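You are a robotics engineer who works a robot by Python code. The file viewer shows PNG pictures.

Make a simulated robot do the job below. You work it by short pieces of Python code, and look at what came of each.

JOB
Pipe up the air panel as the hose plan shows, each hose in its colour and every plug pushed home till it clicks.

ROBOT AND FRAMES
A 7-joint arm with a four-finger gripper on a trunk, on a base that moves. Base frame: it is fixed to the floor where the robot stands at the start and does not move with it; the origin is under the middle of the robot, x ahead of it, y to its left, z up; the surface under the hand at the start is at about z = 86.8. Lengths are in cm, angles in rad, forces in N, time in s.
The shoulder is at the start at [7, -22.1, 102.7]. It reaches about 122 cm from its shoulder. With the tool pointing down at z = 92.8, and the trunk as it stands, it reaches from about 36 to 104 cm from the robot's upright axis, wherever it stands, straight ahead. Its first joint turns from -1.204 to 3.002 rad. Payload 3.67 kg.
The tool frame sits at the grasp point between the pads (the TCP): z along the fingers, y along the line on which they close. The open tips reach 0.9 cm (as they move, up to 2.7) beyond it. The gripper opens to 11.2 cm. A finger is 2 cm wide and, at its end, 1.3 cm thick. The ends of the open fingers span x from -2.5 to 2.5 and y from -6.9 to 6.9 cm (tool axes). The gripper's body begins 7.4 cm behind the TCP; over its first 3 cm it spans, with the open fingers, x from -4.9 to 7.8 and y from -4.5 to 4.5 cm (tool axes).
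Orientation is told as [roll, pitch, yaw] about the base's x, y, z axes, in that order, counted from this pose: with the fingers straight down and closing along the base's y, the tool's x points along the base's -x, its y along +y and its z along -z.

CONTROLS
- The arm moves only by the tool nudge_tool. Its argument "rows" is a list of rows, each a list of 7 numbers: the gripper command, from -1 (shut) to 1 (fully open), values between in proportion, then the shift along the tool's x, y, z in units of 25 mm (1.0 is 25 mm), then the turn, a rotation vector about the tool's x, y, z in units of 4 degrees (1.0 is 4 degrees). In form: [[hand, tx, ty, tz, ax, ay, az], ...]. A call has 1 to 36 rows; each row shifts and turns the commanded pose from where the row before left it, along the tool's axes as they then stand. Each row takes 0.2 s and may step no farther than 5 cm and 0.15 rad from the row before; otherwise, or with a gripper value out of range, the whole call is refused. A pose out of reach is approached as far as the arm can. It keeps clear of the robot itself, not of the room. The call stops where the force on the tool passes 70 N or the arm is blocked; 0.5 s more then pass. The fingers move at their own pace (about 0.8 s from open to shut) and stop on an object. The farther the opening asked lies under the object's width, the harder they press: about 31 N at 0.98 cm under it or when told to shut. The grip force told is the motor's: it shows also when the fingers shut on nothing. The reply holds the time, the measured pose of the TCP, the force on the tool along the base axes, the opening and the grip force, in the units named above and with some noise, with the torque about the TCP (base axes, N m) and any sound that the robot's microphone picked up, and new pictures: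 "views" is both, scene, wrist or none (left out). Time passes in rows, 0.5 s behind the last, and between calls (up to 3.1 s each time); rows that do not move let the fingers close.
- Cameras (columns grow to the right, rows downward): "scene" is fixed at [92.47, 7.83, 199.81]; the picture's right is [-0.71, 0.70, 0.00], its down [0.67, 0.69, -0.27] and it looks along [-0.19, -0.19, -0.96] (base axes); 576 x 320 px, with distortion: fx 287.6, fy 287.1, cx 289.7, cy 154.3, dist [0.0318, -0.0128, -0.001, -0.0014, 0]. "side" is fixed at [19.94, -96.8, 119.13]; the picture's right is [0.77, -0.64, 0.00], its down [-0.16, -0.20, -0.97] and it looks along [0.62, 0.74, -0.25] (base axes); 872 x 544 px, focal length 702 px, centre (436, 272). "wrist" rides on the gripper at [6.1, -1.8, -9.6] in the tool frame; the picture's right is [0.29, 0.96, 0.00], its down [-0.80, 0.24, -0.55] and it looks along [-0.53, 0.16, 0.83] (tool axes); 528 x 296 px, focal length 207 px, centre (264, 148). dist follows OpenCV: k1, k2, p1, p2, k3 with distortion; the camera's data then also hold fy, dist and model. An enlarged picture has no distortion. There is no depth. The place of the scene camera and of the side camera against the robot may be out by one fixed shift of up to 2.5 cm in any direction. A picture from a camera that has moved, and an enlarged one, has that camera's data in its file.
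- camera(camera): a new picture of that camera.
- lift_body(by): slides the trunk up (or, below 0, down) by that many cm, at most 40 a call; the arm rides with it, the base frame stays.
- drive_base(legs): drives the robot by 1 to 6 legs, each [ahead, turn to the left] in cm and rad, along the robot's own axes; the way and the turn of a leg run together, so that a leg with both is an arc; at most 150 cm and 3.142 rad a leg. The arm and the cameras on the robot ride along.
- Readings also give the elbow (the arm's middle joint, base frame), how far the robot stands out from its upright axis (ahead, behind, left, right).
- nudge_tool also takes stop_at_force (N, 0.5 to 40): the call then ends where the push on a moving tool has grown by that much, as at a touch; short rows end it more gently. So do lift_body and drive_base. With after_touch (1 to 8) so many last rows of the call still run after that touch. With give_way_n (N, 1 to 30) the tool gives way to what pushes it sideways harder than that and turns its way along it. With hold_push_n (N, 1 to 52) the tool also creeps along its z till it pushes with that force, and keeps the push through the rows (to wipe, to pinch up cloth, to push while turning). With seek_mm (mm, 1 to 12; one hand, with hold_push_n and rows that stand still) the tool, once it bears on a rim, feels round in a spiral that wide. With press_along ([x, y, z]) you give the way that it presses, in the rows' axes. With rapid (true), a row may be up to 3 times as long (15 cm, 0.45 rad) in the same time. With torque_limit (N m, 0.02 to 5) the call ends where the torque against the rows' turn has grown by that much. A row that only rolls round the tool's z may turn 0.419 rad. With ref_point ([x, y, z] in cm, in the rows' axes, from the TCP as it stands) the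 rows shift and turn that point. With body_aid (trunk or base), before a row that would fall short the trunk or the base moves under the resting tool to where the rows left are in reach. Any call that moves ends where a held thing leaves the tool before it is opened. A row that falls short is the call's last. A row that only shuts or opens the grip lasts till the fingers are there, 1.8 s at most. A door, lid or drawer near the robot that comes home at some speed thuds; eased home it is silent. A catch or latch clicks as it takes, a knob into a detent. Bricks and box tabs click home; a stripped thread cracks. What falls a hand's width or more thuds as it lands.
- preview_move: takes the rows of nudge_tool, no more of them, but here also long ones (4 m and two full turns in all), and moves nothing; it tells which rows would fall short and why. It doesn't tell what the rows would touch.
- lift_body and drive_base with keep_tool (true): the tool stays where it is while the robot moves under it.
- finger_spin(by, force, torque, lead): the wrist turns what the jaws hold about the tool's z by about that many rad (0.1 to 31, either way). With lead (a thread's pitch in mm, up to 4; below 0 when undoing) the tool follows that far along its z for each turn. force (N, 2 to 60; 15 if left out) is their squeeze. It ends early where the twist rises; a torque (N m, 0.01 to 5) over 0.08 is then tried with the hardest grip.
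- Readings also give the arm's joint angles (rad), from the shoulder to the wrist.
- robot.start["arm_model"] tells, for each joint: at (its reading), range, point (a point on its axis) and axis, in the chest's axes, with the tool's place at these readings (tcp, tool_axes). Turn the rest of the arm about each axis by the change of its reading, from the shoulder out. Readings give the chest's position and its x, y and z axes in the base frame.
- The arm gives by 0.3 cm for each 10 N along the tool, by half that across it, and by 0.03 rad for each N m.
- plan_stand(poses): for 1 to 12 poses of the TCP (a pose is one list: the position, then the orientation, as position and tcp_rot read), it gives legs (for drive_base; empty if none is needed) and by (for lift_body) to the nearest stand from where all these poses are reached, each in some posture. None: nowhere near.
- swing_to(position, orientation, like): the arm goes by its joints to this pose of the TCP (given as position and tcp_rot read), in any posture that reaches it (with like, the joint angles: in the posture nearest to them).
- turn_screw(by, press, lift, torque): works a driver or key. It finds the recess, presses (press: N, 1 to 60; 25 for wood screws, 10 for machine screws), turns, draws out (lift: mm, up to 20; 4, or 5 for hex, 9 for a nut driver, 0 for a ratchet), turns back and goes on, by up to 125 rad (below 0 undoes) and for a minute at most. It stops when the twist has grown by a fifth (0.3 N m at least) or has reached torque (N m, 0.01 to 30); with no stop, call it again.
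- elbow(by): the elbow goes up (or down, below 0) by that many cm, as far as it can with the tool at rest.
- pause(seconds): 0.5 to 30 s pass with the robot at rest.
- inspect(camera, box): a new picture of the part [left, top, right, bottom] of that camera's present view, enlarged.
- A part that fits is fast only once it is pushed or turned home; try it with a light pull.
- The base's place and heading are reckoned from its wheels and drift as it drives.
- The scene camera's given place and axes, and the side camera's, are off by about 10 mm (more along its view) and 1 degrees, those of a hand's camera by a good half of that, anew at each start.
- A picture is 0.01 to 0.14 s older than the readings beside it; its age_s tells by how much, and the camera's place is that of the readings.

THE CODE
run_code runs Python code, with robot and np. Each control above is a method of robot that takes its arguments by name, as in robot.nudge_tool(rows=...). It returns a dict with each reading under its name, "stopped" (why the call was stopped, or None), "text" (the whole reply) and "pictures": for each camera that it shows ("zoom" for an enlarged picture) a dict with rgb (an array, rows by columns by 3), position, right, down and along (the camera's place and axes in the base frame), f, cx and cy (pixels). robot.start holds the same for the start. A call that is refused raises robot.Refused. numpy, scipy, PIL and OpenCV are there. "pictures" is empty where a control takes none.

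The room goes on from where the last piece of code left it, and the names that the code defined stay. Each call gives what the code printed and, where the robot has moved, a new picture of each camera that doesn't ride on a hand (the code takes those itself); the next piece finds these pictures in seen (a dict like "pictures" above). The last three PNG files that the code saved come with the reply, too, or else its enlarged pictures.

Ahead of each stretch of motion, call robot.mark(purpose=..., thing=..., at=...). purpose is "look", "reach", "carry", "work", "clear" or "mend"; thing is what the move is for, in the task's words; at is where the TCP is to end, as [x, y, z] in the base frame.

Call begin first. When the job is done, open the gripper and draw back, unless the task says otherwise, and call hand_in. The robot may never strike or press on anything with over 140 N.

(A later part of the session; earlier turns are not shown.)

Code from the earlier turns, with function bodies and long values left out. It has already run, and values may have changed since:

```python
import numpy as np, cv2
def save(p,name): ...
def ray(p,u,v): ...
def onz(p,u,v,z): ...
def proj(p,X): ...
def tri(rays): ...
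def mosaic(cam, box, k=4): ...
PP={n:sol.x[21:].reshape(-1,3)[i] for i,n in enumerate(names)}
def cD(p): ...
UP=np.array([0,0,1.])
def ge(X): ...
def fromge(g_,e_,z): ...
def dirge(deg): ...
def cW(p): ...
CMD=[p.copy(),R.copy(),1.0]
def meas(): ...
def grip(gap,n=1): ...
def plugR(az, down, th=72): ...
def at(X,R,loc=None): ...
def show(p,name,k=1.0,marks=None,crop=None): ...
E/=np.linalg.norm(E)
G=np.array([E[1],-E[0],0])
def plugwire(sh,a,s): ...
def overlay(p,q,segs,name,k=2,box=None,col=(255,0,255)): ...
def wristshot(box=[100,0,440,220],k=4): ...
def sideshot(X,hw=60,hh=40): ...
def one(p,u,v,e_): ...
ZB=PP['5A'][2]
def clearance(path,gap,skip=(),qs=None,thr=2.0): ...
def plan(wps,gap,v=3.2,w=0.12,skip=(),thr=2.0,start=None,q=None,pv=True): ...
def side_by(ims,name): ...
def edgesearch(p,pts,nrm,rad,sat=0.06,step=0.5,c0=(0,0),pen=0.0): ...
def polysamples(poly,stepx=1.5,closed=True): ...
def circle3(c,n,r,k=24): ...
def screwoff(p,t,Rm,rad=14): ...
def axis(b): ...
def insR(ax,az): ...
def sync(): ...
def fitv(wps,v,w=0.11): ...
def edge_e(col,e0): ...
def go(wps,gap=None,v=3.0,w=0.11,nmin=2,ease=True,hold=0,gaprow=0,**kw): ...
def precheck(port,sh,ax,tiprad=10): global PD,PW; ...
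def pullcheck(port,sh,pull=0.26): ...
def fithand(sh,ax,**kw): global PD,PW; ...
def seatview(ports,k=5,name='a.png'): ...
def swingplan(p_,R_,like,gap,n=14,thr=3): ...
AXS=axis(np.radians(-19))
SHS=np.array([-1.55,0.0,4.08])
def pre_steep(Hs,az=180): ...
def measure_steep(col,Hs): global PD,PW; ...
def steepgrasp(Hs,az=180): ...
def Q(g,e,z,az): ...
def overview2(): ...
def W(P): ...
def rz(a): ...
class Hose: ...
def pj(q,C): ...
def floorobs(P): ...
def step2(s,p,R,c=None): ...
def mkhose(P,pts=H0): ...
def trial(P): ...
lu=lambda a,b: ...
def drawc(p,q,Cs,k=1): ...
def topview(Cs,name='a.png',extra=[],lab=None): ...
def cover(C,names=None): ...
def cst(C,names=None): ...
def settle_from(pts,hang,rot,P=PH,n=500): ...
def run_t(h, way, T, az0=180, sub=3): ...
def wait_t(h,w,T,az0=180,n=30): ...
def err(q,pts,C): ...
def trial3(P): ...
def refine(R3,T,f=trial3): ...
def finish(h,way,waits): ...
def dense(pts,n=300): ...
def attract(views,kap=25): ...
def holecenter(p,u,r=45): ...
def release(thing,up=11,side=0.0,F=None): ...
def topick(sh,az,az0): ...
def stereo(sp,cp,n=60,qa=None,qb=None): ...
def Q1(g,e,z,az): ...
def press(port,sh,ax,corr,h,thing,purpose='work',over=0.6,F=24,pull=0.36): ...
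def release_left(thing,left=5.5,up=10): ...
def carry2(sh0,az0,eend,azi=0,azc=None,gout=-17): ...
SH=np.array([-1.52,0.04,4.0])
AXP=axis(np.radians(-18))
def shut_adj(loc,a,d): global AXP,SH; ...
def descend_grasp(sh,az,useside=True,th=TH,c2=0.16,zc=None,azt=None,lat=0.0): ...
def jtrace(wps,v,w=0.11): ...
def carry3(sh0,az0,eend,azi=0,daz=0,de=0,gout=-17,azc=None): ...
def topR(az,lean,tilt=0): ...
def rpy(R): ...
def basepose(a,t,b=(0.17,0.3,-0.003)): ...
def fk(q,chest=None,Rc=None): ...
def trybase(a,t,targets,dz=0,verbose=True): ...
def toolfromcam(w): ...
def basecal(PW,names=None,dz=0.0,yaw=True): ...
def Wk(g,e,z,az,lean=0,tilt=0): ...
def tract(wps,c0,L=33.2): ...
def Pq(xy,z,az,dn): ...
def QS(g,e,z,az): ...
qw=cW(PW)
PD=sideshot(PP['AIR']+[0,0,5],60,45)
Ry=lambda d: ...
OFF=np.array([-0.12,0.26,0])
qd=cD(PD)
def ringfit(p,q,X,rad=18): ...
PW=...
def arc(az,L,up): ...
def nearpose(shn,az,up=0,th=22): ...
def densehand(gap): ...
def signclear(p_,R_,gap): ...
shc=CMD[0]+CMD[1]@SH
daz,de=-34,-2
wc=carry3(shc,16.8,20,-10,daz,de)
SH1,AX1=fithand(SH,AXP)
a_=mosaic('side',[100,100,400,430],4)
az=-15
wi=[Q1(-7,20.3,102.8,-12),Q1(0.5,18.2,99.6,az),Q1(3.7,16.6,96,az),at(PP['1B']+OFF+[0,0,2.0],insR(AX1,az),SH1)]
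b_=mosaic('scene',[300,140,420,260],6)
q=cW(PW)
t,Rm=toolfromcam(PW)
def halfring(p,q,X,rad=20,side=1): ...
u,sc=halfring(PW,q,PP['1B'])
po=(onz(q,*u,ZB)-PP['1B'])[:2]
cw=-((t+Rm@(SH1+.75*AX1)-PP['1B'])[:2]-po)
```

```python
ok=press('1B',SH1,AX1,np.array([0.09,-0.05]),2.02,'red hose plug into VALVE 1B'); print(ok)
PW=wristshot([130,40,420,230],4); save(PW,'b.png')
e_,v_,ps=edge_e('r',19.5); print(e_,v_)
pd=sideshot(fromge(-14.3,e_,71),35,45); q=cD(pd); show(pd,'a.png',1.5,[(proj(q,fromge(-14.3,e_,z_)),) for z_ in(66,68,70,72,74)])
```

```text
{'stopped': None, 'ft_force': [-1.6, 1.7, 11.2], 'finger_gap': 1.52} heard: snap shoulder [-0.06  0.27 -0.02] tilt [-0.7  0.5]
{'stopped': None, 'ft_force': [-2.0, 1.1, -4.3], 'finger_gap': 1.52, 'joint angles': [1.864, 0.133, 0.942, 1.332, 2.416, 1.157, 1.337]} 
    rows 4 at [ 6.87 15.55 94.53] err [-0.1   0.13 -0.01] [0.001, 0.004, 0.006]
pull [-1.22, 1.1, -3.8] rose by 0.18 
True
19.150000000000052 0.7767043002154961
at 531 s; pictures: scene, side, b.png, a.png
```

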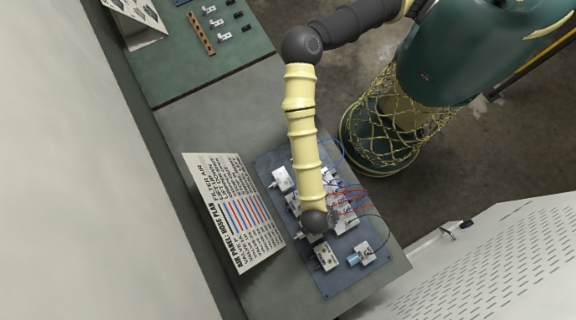

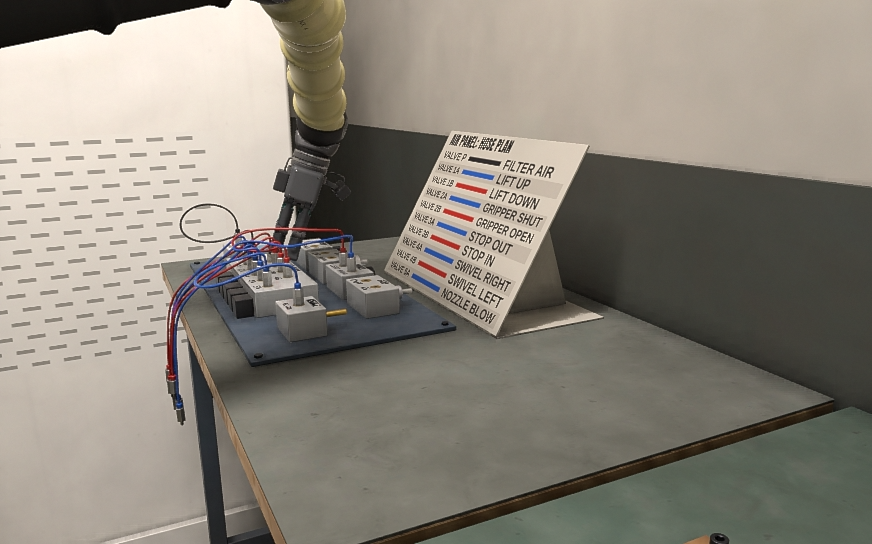

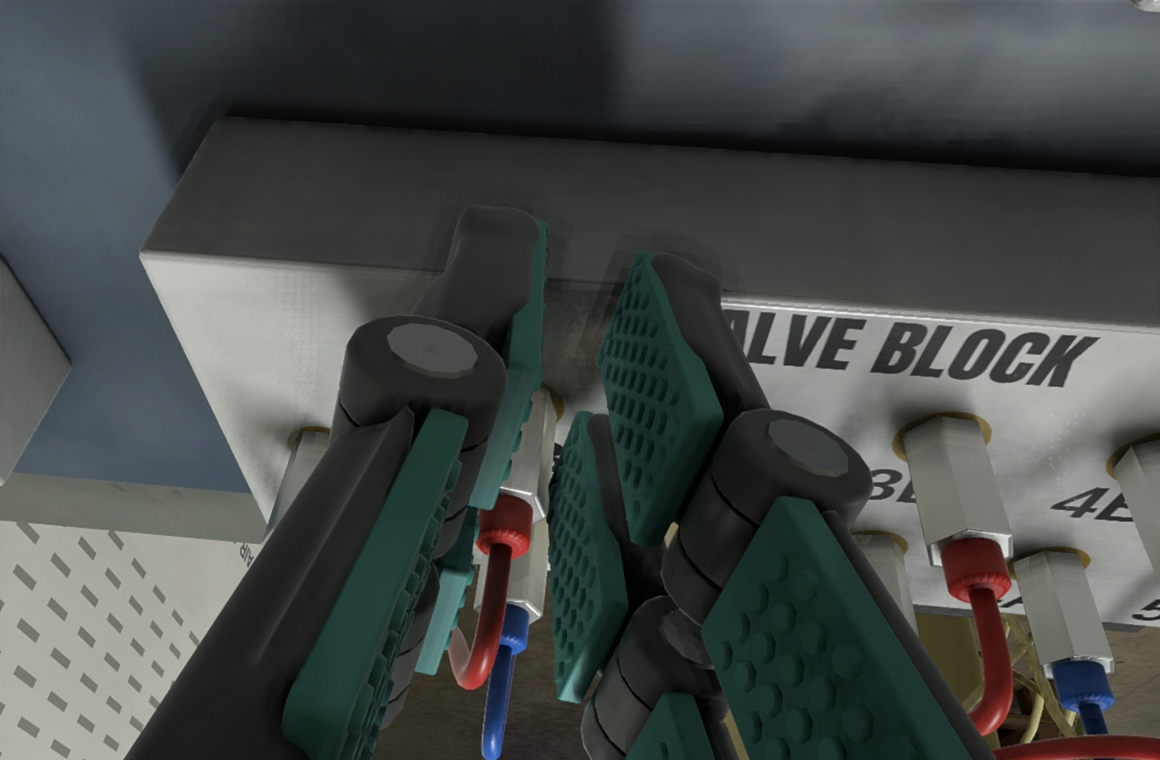

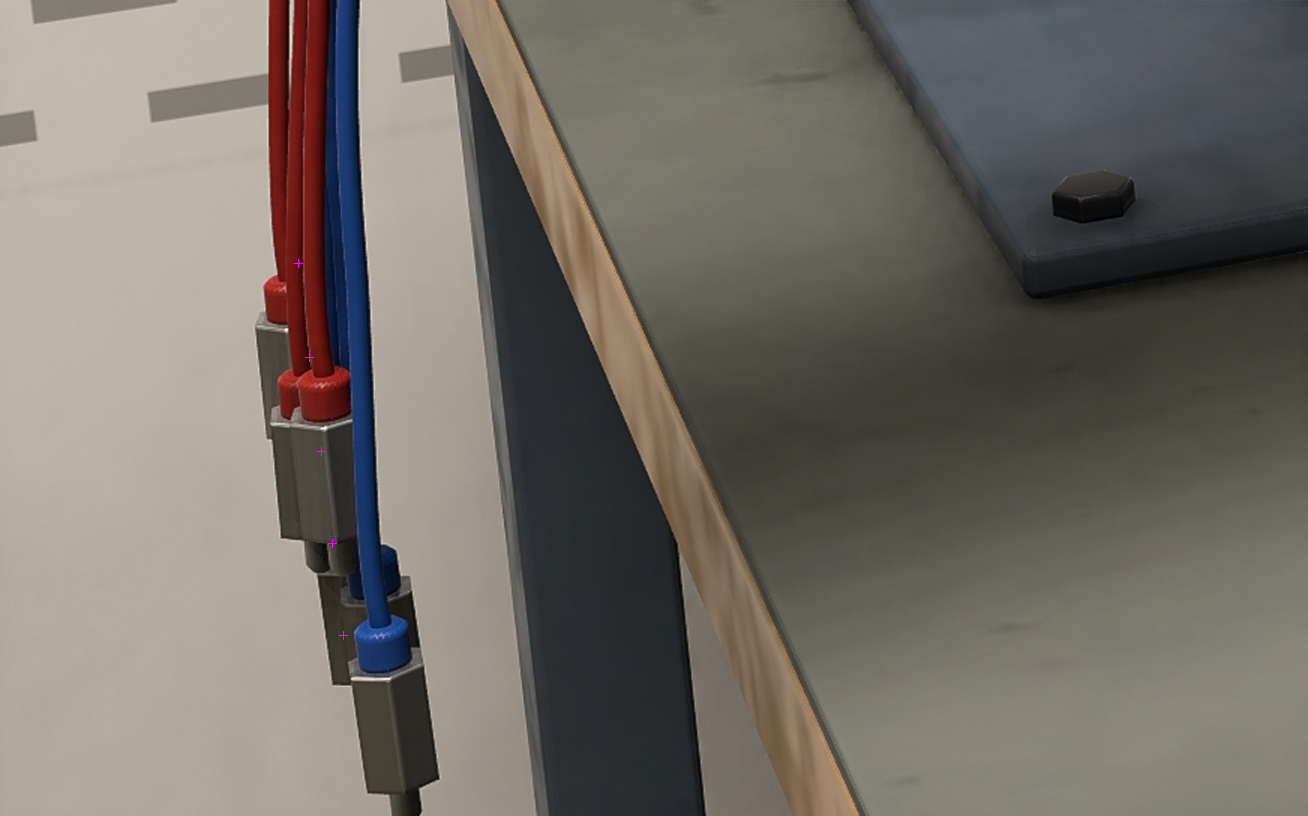

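```python
Xc=one(q,286/1.5,300/1.5,e_+0.2); Hs=Xc-2.75*UP+OFF; print(ge(Xc),ge(Hs)); AZH=165
t,Rm=meas(); h=Rm[:,0].copy(); h[2]=0; h/=np.linalg.norm(h); Rc=CMD[1].copy()
w0=[(t+2.3*UP+1.3*h+0.2*E,Rc),(t+7*UP+2.6*h+0.8*E,Rc)]
w1=[QS(3,19.5,103.5,20),QS(-9,22,104,78),QS(-19.5,22.8,95,132),QS(-20,21.5,81,160),pre_steep(Hs,AZH)]
pe,q1=plan(w0+w1,4.2,v=3.0,thr=3); qs,me=jtrace(w0+w1,3.0,0.12); print(qs[::4])
print(clearance([at(Hs,insR(AXS,AZH),SHS)],3.0,thr=4))
if me<0.2 and np.abs(np.diff(qs,axis=0)).max()<0.3:
    robot.mark(purpose='clear',thing='red hose plug in VALVE 1B',at=w0[-1][0].tolist())
    grip(2.2); sync()
    robot.mark(purpose='reach',thing='other plug of the 1B hose',at=at(Hs,insR(AXS,AZH),SHS)[0].tolist())
    r=go(w0+w1,gap=4.0,v=fitv(w0+w1,3.0,0.125),w=0.125,gaprow=9)
    def hangshots(Hs):
        global PW,PD,qw,qd
        PW=wristshot([160,90,360,270]); t,Rm=toolfromcam(PW); PD=sideshot(Hs+[0,0,7]-4*G,80,85); so,s1=screwoff(PD,t,Rm); print('screw',so,round(s1,2))
        if s1<0.55: so=np.array([7,0.])
        qd=dict(cD(PD)); qd['cx']+=so[0]; qd['cy']+=so[1]; qw=cW(PW)
    def hangshow(Hs,roll=0,name='a.png'):
        side_by([overlay(PW,qw,plugwire(Hs,-UP,dirge(roll)),None,3),overlay(PD,qd,plugwire(Hs,-UP,dirge(roll)),None,3)],name)
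    hangshots(Hs); hangshow(Hs); save(PW,'b.png')
```

```text
[-14.6   19.35  73.21] [-14.78  19.57  70.46]
35 rows; end q [ 1.71 -0.25  0.9   1.77  1.35  1.13 -0.53] margin 0.15 j 2 err 0.0 step 0.09 min|q6| 1.13 elb [ 57.  -6. 127.]
   near: {('finger', 'vb'): (1.16, 0), ('finger', 'act'): (2.61, 0), ('finger', 'plug2A'): (2.85, 0), ('finger', 'plugP'): (2.47, 0), ('finger', 'plug2B'): (-0.04, 0), ('finger', 'plug1B'): (1.06, 0)}
    every row is in reach
[[ 1.87  0.14  0.94  1.33  2.42  1.17  1.34]
 [ 1.93  0.11  1.01  1.24  2.44  1.35  1.18]
 [ 1.93  0.    1.08  1.17  2.37  1.52  0.83]
 [ 1.94 -0.06  1.13  1.24  2.27  1.57  0.52]
 [ 1.98 -0.11  1.18  1.38  2.16  1.58  0.26]
 [ 1.99 -0.15  1.22  1.55  2.03  1.54  0.02]
 [ 1.95 -0.19  1.21  1.71  1.85  1.44 -0.21]
 [ 1.87 -0.22  1.1   1.81  1.6   1.29 -0.42]
 [ 1.74 -0.25  0.94  1.8   1.39  1.16 -0.51]]
{('box', 'table'): (3.2, 0)}
{'stopped': None, 'time_s': 532.6, 'ft_force': [-0.5, 0.2, 0.0], 'wrist_torque': [0.03, 0.0, 0.03], 'finger_gap': 2.16, 'gripper_force': 0.0, 'joint angles': [1.861, 0.134, 0.942, 1.33, 2.416, 1.159, 1.335], 'elbow': [57.51, -25.87, 135.23]}
    mean force: [-0.63, 0.16, -0.08] | joints allow a turn about the tool's z of: [1.92, -4.538]
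{'stopped': None, 'ft_force': [-0.2, -0.1, 0.3], 'finger_gap': 3.94, 'joint angles': [1.669, -0.223, 0.932, 1.77, 1.323, 1.187, -0.543]} 
    rows 34 at [-20.73  21.13  74.22] err [ 0.2  -0.15  0.01] [-0.007, -0.003, -0.006]
screw [ 2.  -5.5] 0.78
at 540 s; pictures: scene, side, a.png, b.png
```

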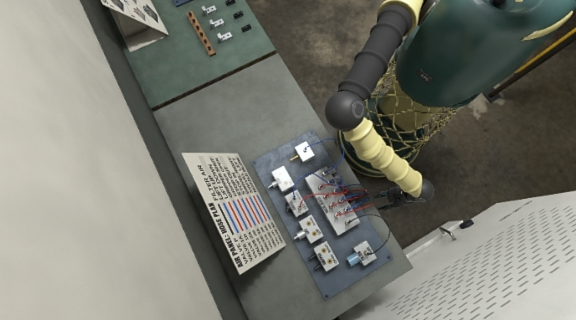

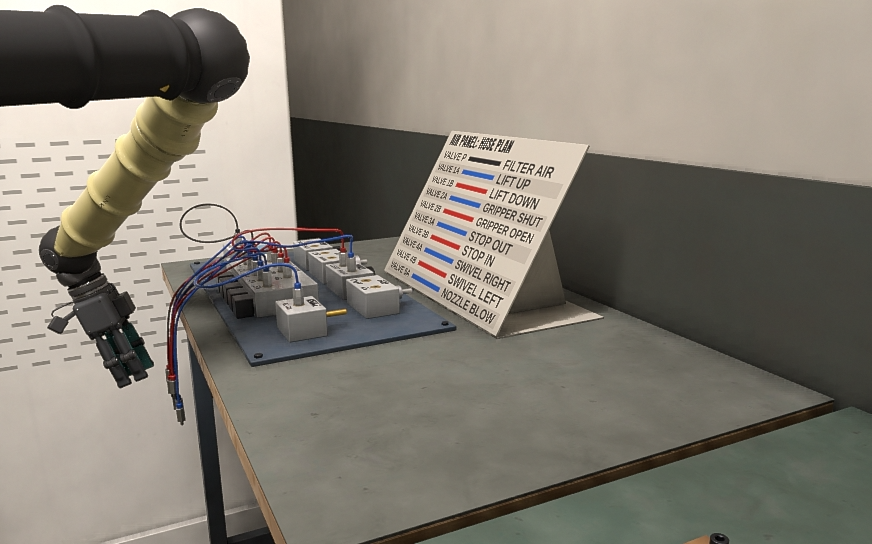

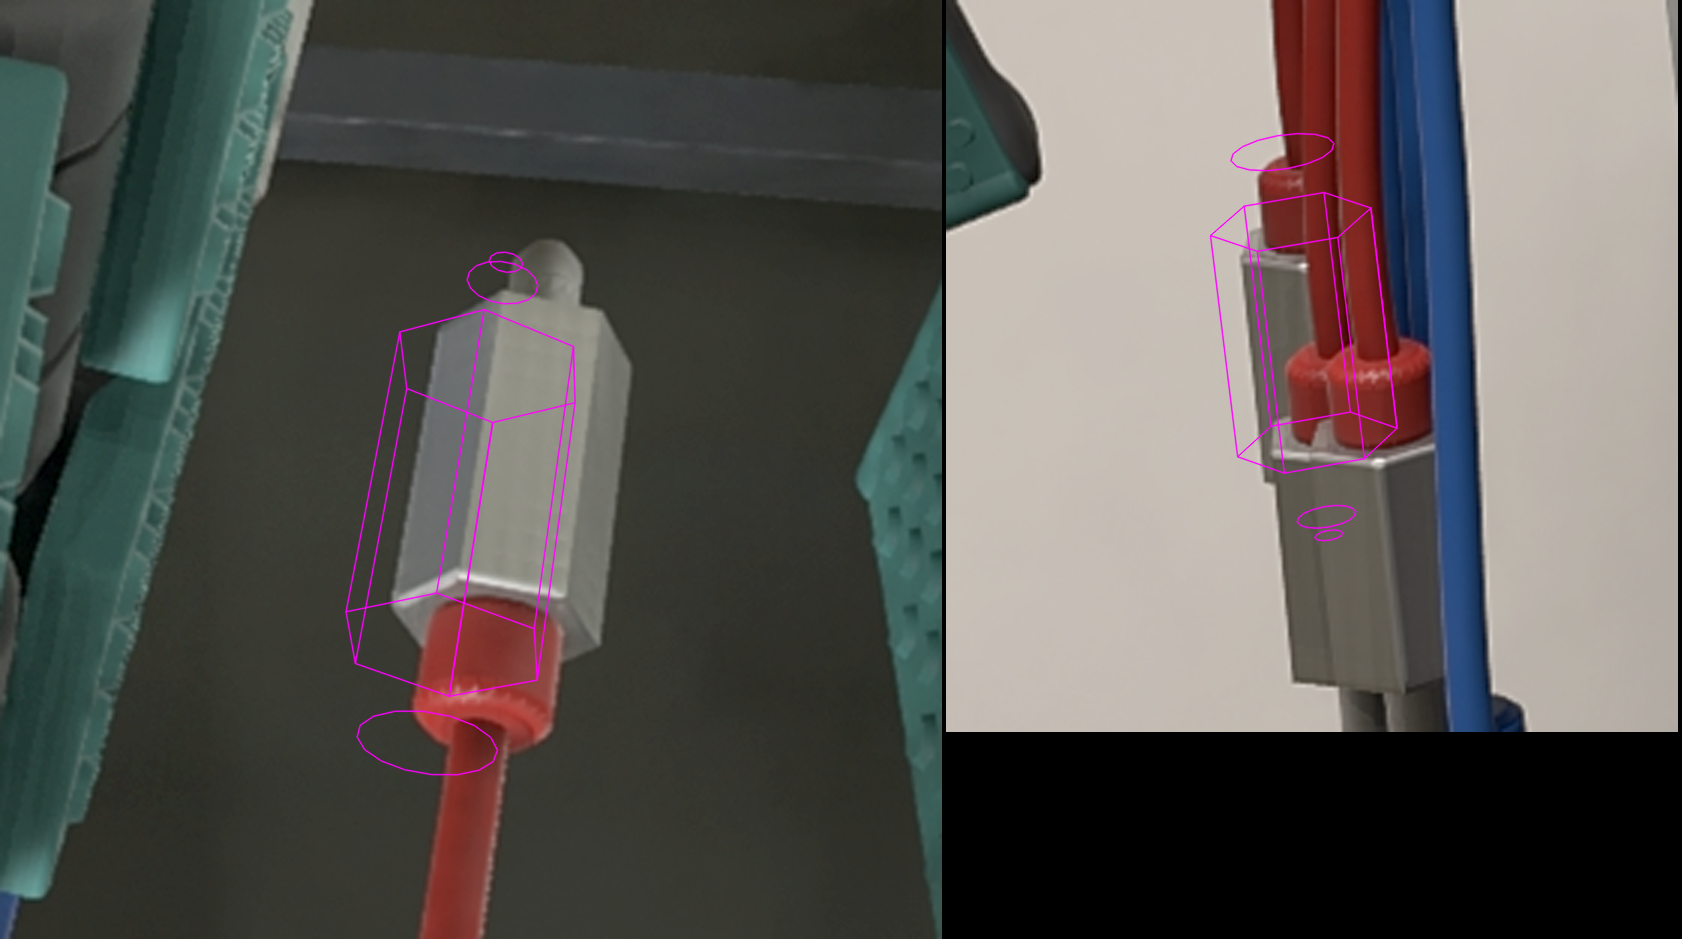

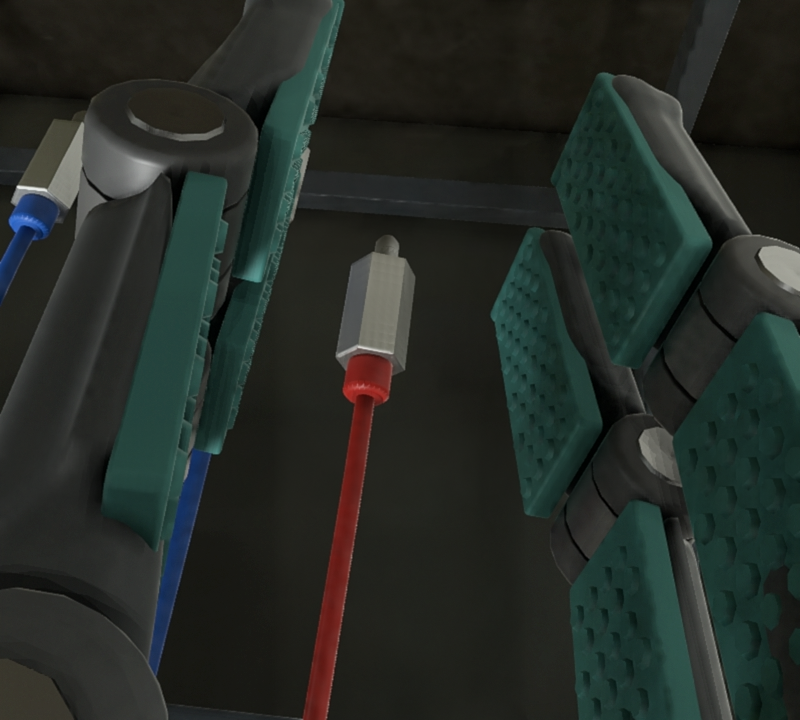

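```python
def hangfix(Hs,dw,dd):
    T0=Hs+3.12*UP
    Xt,er=tri([ray(qw,*(proj(qw,T0)+np.array(dw)/3)),ray(qd,*(proj(qd,T0)+np.array(dd)/3))]); print('shoulder',ge(Xt-3.12*UP),np.round(er,2)); return Xt-3.12*UP
Hs=hangfix(Hs,(55,-23),(22,19)); hangshow(Hs,-20)
```

```text
shoulder [-14.57  19.89  70.13] [0.03 0.03]
at 540 s; pictures: a.png
```

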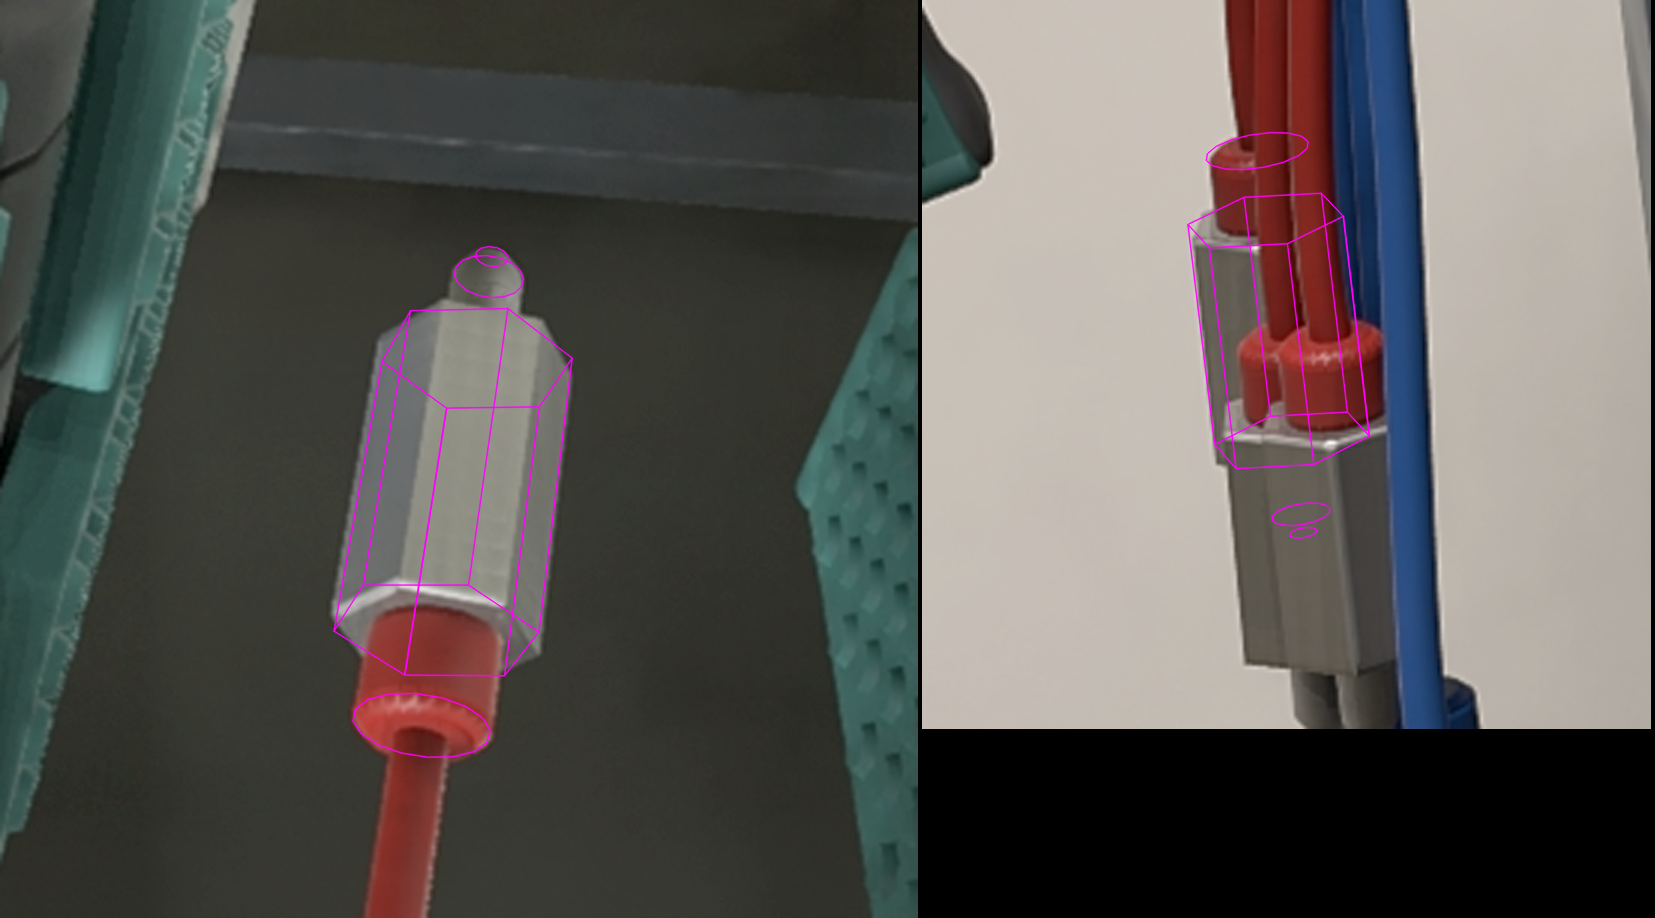

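```python
def hanggrip(Hs,az,gap=2.8,deep=0.08):
    t,Rm=toolfromcam(PW); CMD[0],CMD[1]=t.copy(),Rm.copy()
    r=go([at(Hs-deep*dirge(az),insR(AXS,az),SHS)],gap=gap,v=1.3)
    r=grip(0); sync(); return r
r=hanggrip(Hs,AZH)
sh2,ax2=np.array([-1.5,0.02,4.05]),axis(np.radians(-19))
if 1.25<r['finger_gap']<1.6:
    wa=[Q(-16.5,20.4,80,AZH),Q(-16.8,21.3,92,160),Q(-15.5,22.3,98.5,152)]
    robot.mark(purpose='carry',thing='1B hose to LIFT DOWN',at=at(PP['DOWN']+[0,0,2],insR(ax2,25),sh2)[0].tolist())
    r=go(wa,v=2.6)
    sh2,ax2=fithand(sh2,ax2)
    a_,b_=overview2()
```

```text
{'stopped': None, 'ft_force': [0.2, 0.5, 0.3], 'finger_gap': 2.78, 'joint angles': [1.667, -0.185, 0.913, 1.742, 1.309, 1.147, -0.599]} 
    rows 5 at [-17.39  20.63  73.6 ] err [-0.18  0.09  0.12] [0.006, -0.002, 0.002]
{'stopped': None, 'time_s': 542.2, 'ft_force': [0.9, 0.2, 0.6], 'wrist_torque': [0.03, 0.02, 0.0], 'finger_gap': 1.53, 'gripper_force': 30.6, 'joint angles': [1.667, -0.185, 0.913, 1.742, 1.309, 1.147, -0.6], 'elbow': [57.97, -9.17, 124.94]}
    mean force: [-0.15, 0.27, 0.15] | joints allow a turn about the tool's z of: [4.363, -2.443]
{'stopped': None, 'ft_force': [0.7, 0.2, -0.1], 'finger_gap': 1.53, 'joint angles': [1.972, -0.106, 1.246, 1.784, 1.719, 1.419, -0.599]} 
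    rows 14 at [-17.77  23.54 101.85] err [ 0.15 -0.06  0.01] [0.0, 0.006, 0.004]
in hand [-1.39  0.04  4.08] angle -22.6 screw [ 5.5 -3. ] [0.71 1.   0.78] cost 2.96
at 546 s; pictures: scene, side, c.png, a.png, b.png
```

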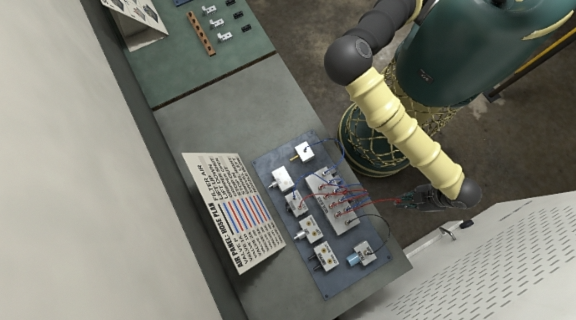

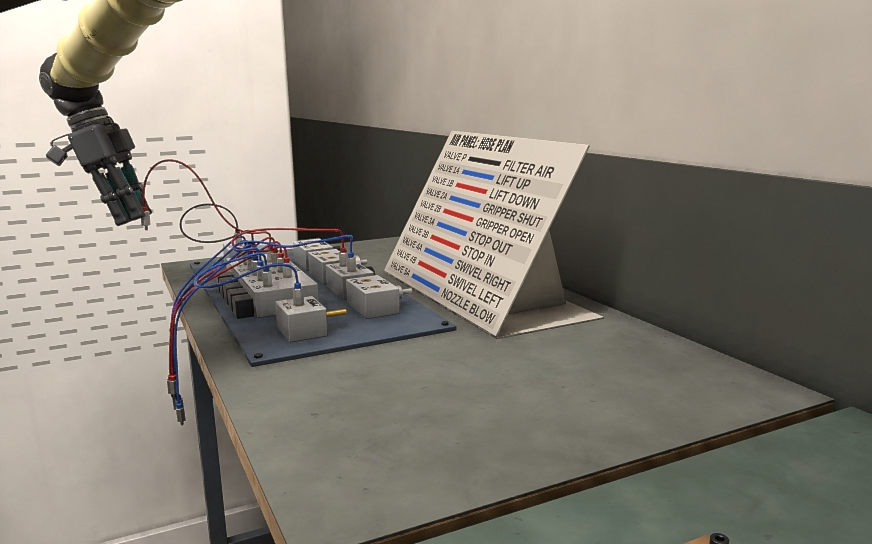

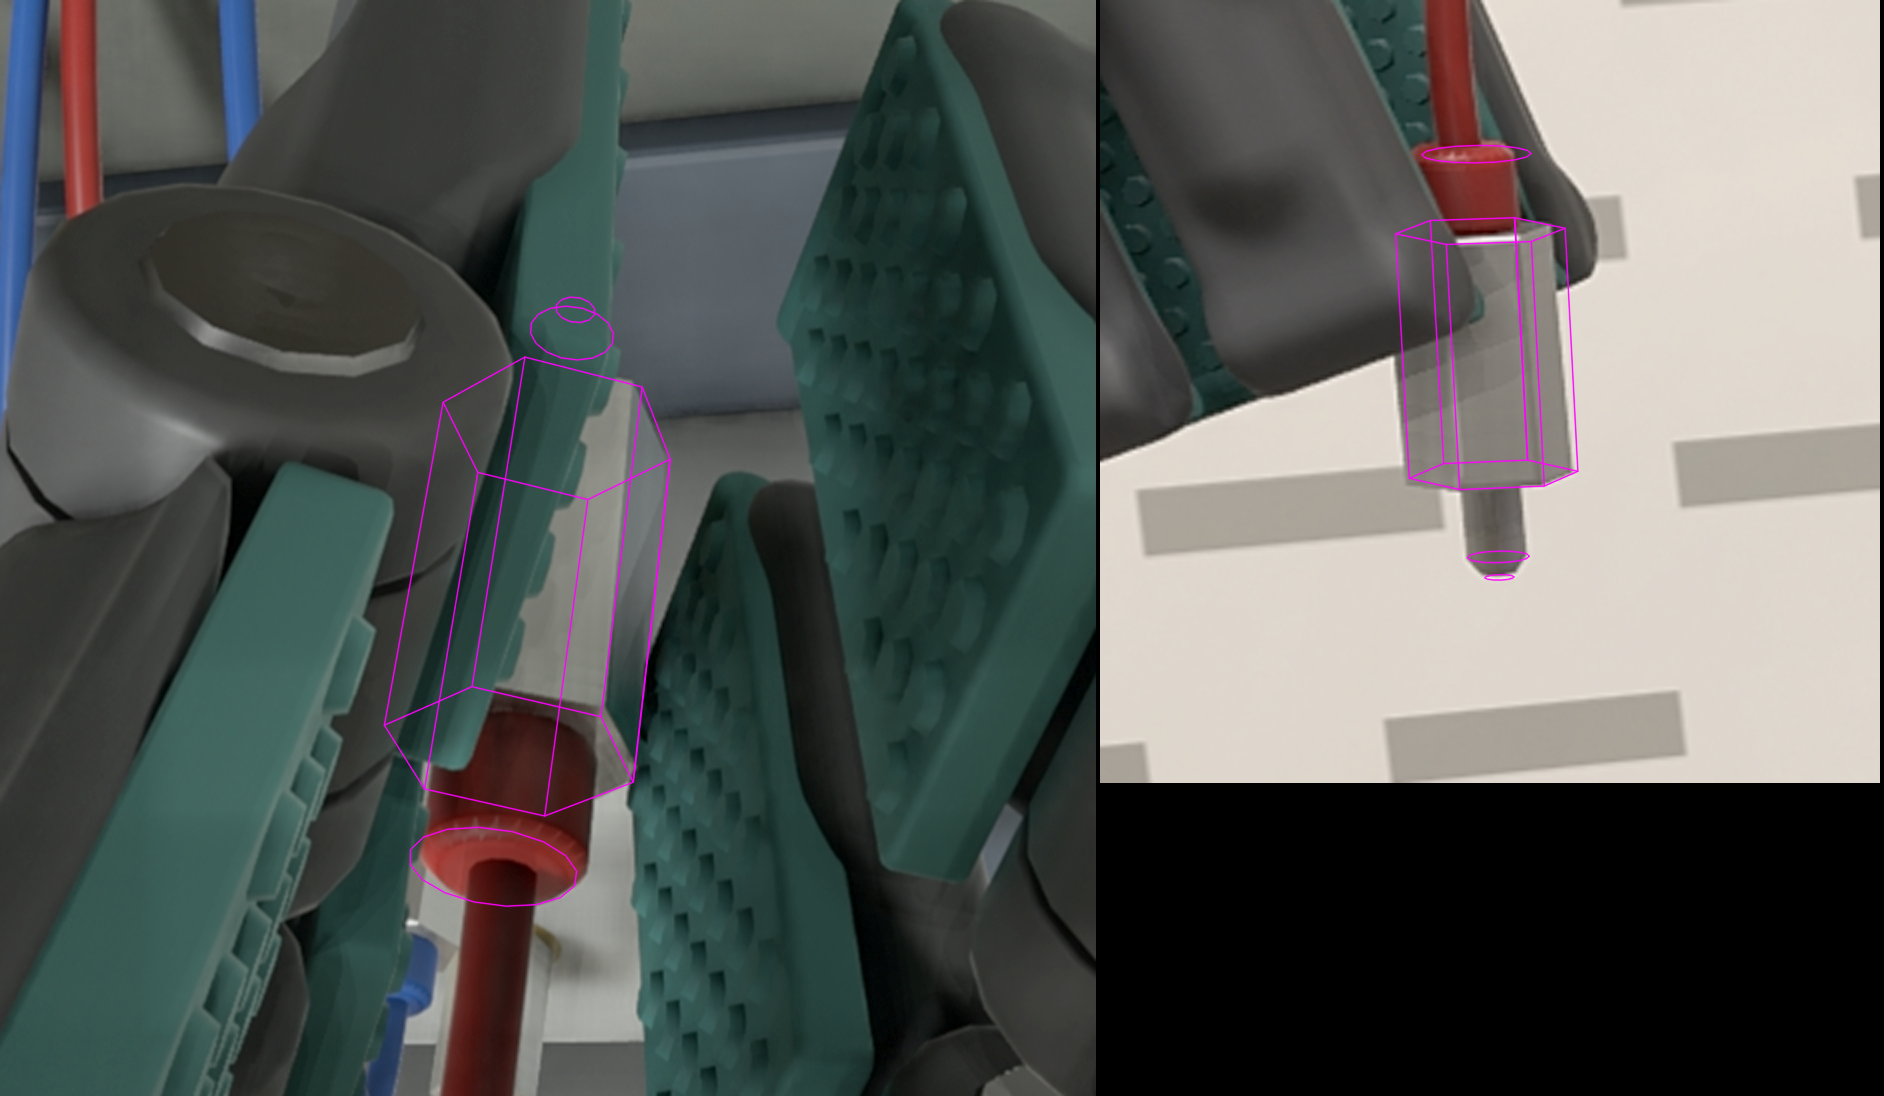

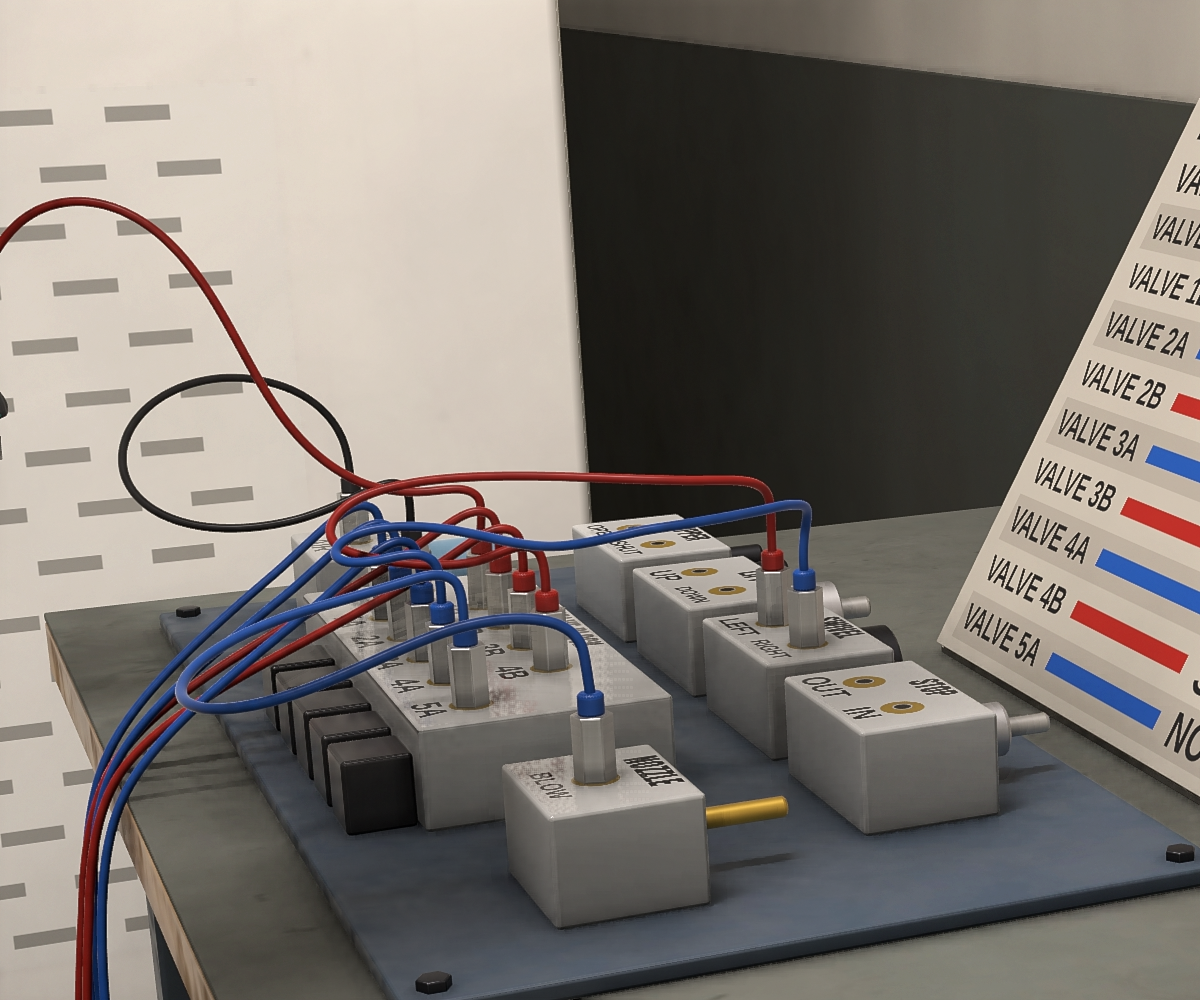

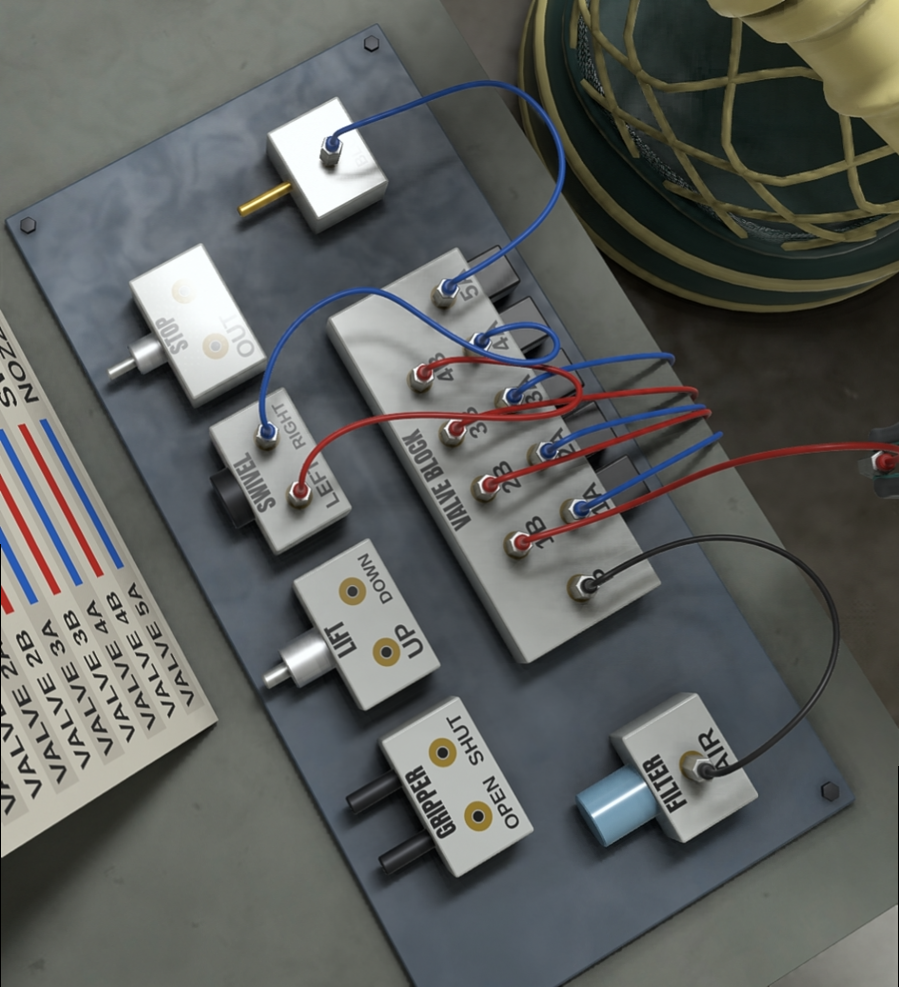

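```python
sh2,ax2=np.array([-1.37,0.04,4.08]),axis(np.radians(-21.6)); sync()
wb=[Q(-11.5,24,103.5,138),Q(-3.5,26,106,106),Q(6,24.5,106,68),Q(13.3,17.5,102.5,36),Q(14.5,13.9,96.5,27),at(PP['DOWN']+OFF+[0,0,2.0],insR(ax2,26),sh2)]
pe,q1=plan(wb,1.5,v=2.6,thr=3); qs,me=jtrace(wb,2.6); print(qs[::4])
if me<0.2:
    robot.mark(purpose='carry',thing='1B hose to LIFT DOWN',at=wb[-1][0].tolist())
    r=go(wb,v=2.5)
    corr,hh,cw=precheck('DOWN',sh2,ax2)
    b_=mosaic('scene',[270,150,410,290],6); save(b_,'c.png')
```

```text
24 rows; end q [ 1.72 -0.    1.05  0.85  2.24  1.62  0.53] margin 0.17 j 2 err 0.0 step 0.09 min|q6| 1.43 elb [ 59. -18. 128.]
   near: {('finger', 'act'): (1.89, 23), ('finger', 'liftcyl'): (2.14, 23)}
    every row is in reach
[[ 1.98 -0.11  1.25  1.77  1.73  1.43 -0.59]
 [ 2.01 -0.15  1.24  1.52  1.88  1.57 -0.46]
 [ 1.96 -0.2   1.2   1.22  2.    1.67 -0.28]
 [ 1.9  -0.23  1.15  0.95  2.1   1.76 -0.08]
 [ 1.83 -0.19  1.11  0.76  2.18  1.8   0.16]
 [ 1.79 -0.05  1.08  0.81  2.24  1.72  0.44]
 [ 1.72 -0.    1.05  0.85  2.24  1.62  0.53]]
{'stopped': None, 'ft_force': [0.6, 0.0, -0.4], 'finger_gap': 1.53, 'joint angles': [1.714, 0.0, 1.073, 0.852, 2.213, 1.623, 0.531]} 
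    rows 26 at [16.98 15.12 96.45] err [0.06 0.24 0.11] [0.006, -0.005, 0.001]
ports seen {'OUT': [0.04, 0.49], 'UP': [-0.02, 0.44]}
wrist: tip-port [-0.03  0.07] tilt [0.27 0.32] screw [11.  4.] 0.8
side: lateral -0.13 (wrist says -0.06 ) n [ 0.86 -0.51] shoulder height 2.04 (arm says 1.98 ) score 0.8
correction [ 0.06 -0.09]
at 551 s; pictures: scene, side, b.png, a.png, c.png
```

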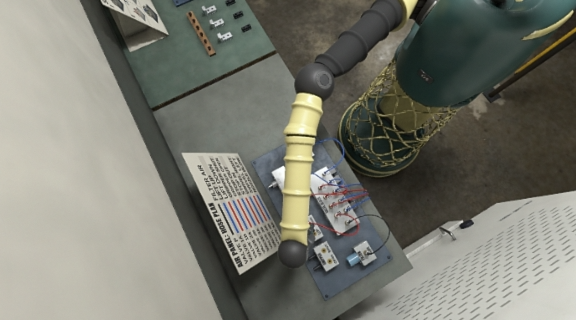

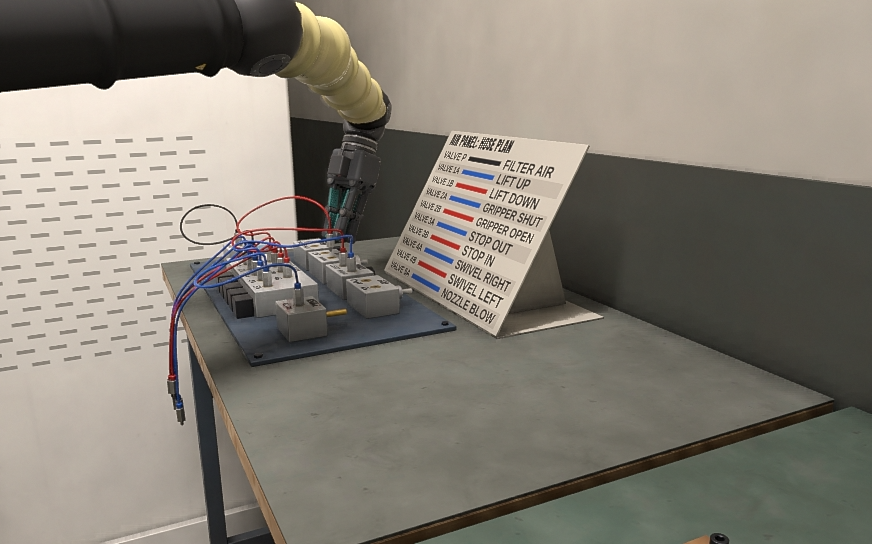

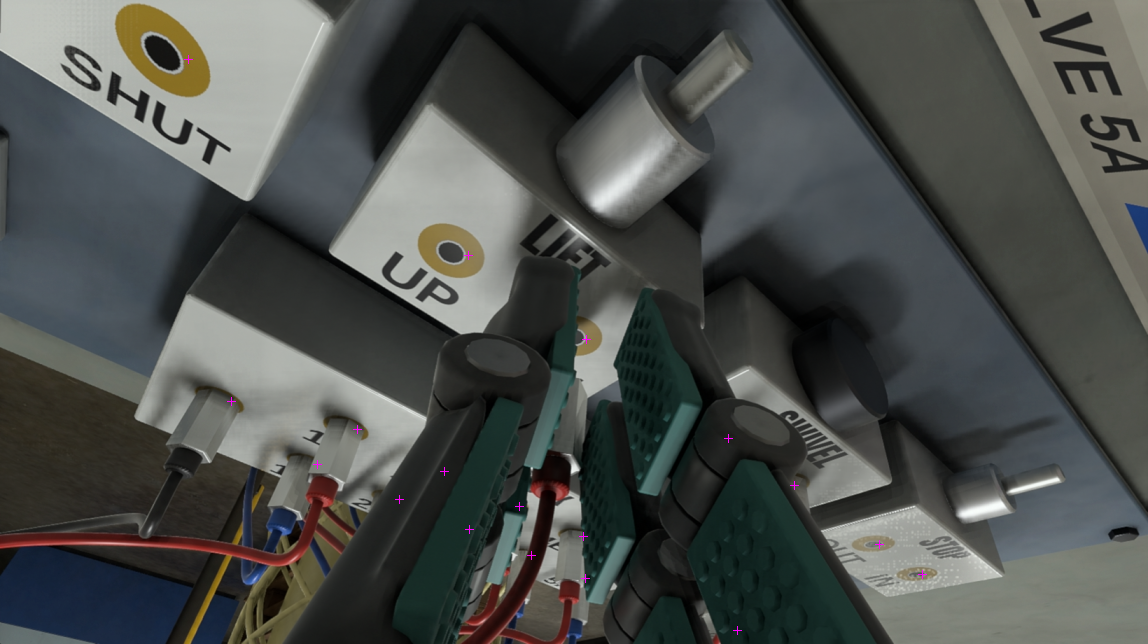

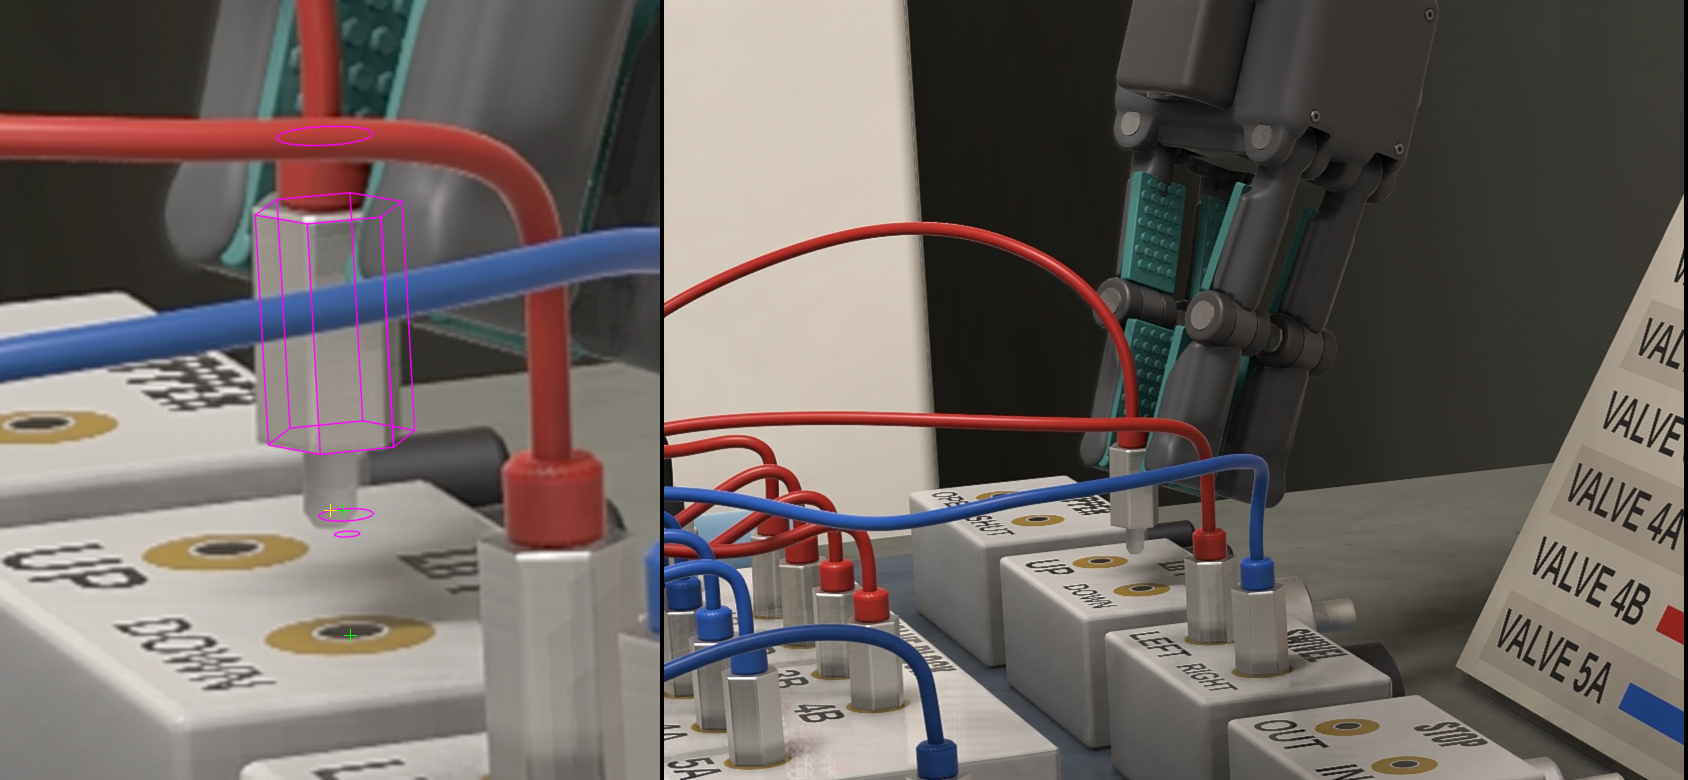

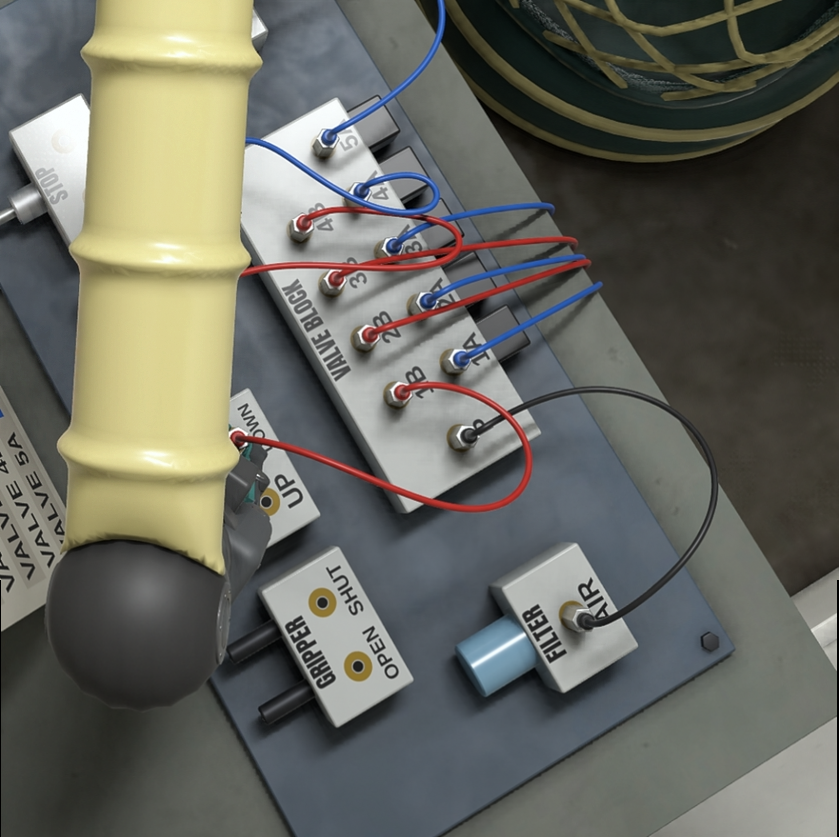

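```python
ok=press('DOWN',sh2,ax2,corr*1.2,hh,'1B hose plug into LIFT DOWN'); print(ok)
PD=sideshot(PP['DOWN']+[0,0,5],60,45); save(PD,'b.png')
e_,v_,ps=edge_e('b',17.5); print(e_,v_)
pd=sideshot(fromge(-14.3,e_,70),35,45); q=cD(pd); show(pd,'a.png',1.5,[(proj(q,fromge(-14.3,e_,z_)),) for z_ in(66,68,70,72,74)])
```

```text
{'stopped': None, 'ft_force': [-0.1, -0.3, 14.2], 'finger_gap': 1.53} heard: snap shoulder [0.03 0.24 0.08] tilt [-0.2  0.3]
{'stopped': None, 'ft_force': [-1.5, -0.5, -3.6], 'finger_gap': 1.53, 'joint angles': [1.693, -0.002, 1.068, 0.85, 2.203, 1.606, 0.527]} 
    rows 4 at [17.01 14.88 94.39] err [-0.05  0.12 -0.17] [0.006, -0.003, 0.001]
pull [-1.09, 0.45, -3.53] rose by -0.03 
True
14.000000000000007 0.8587759192639384
at 555 s; pictures: scene, side, b.png, a.png
```

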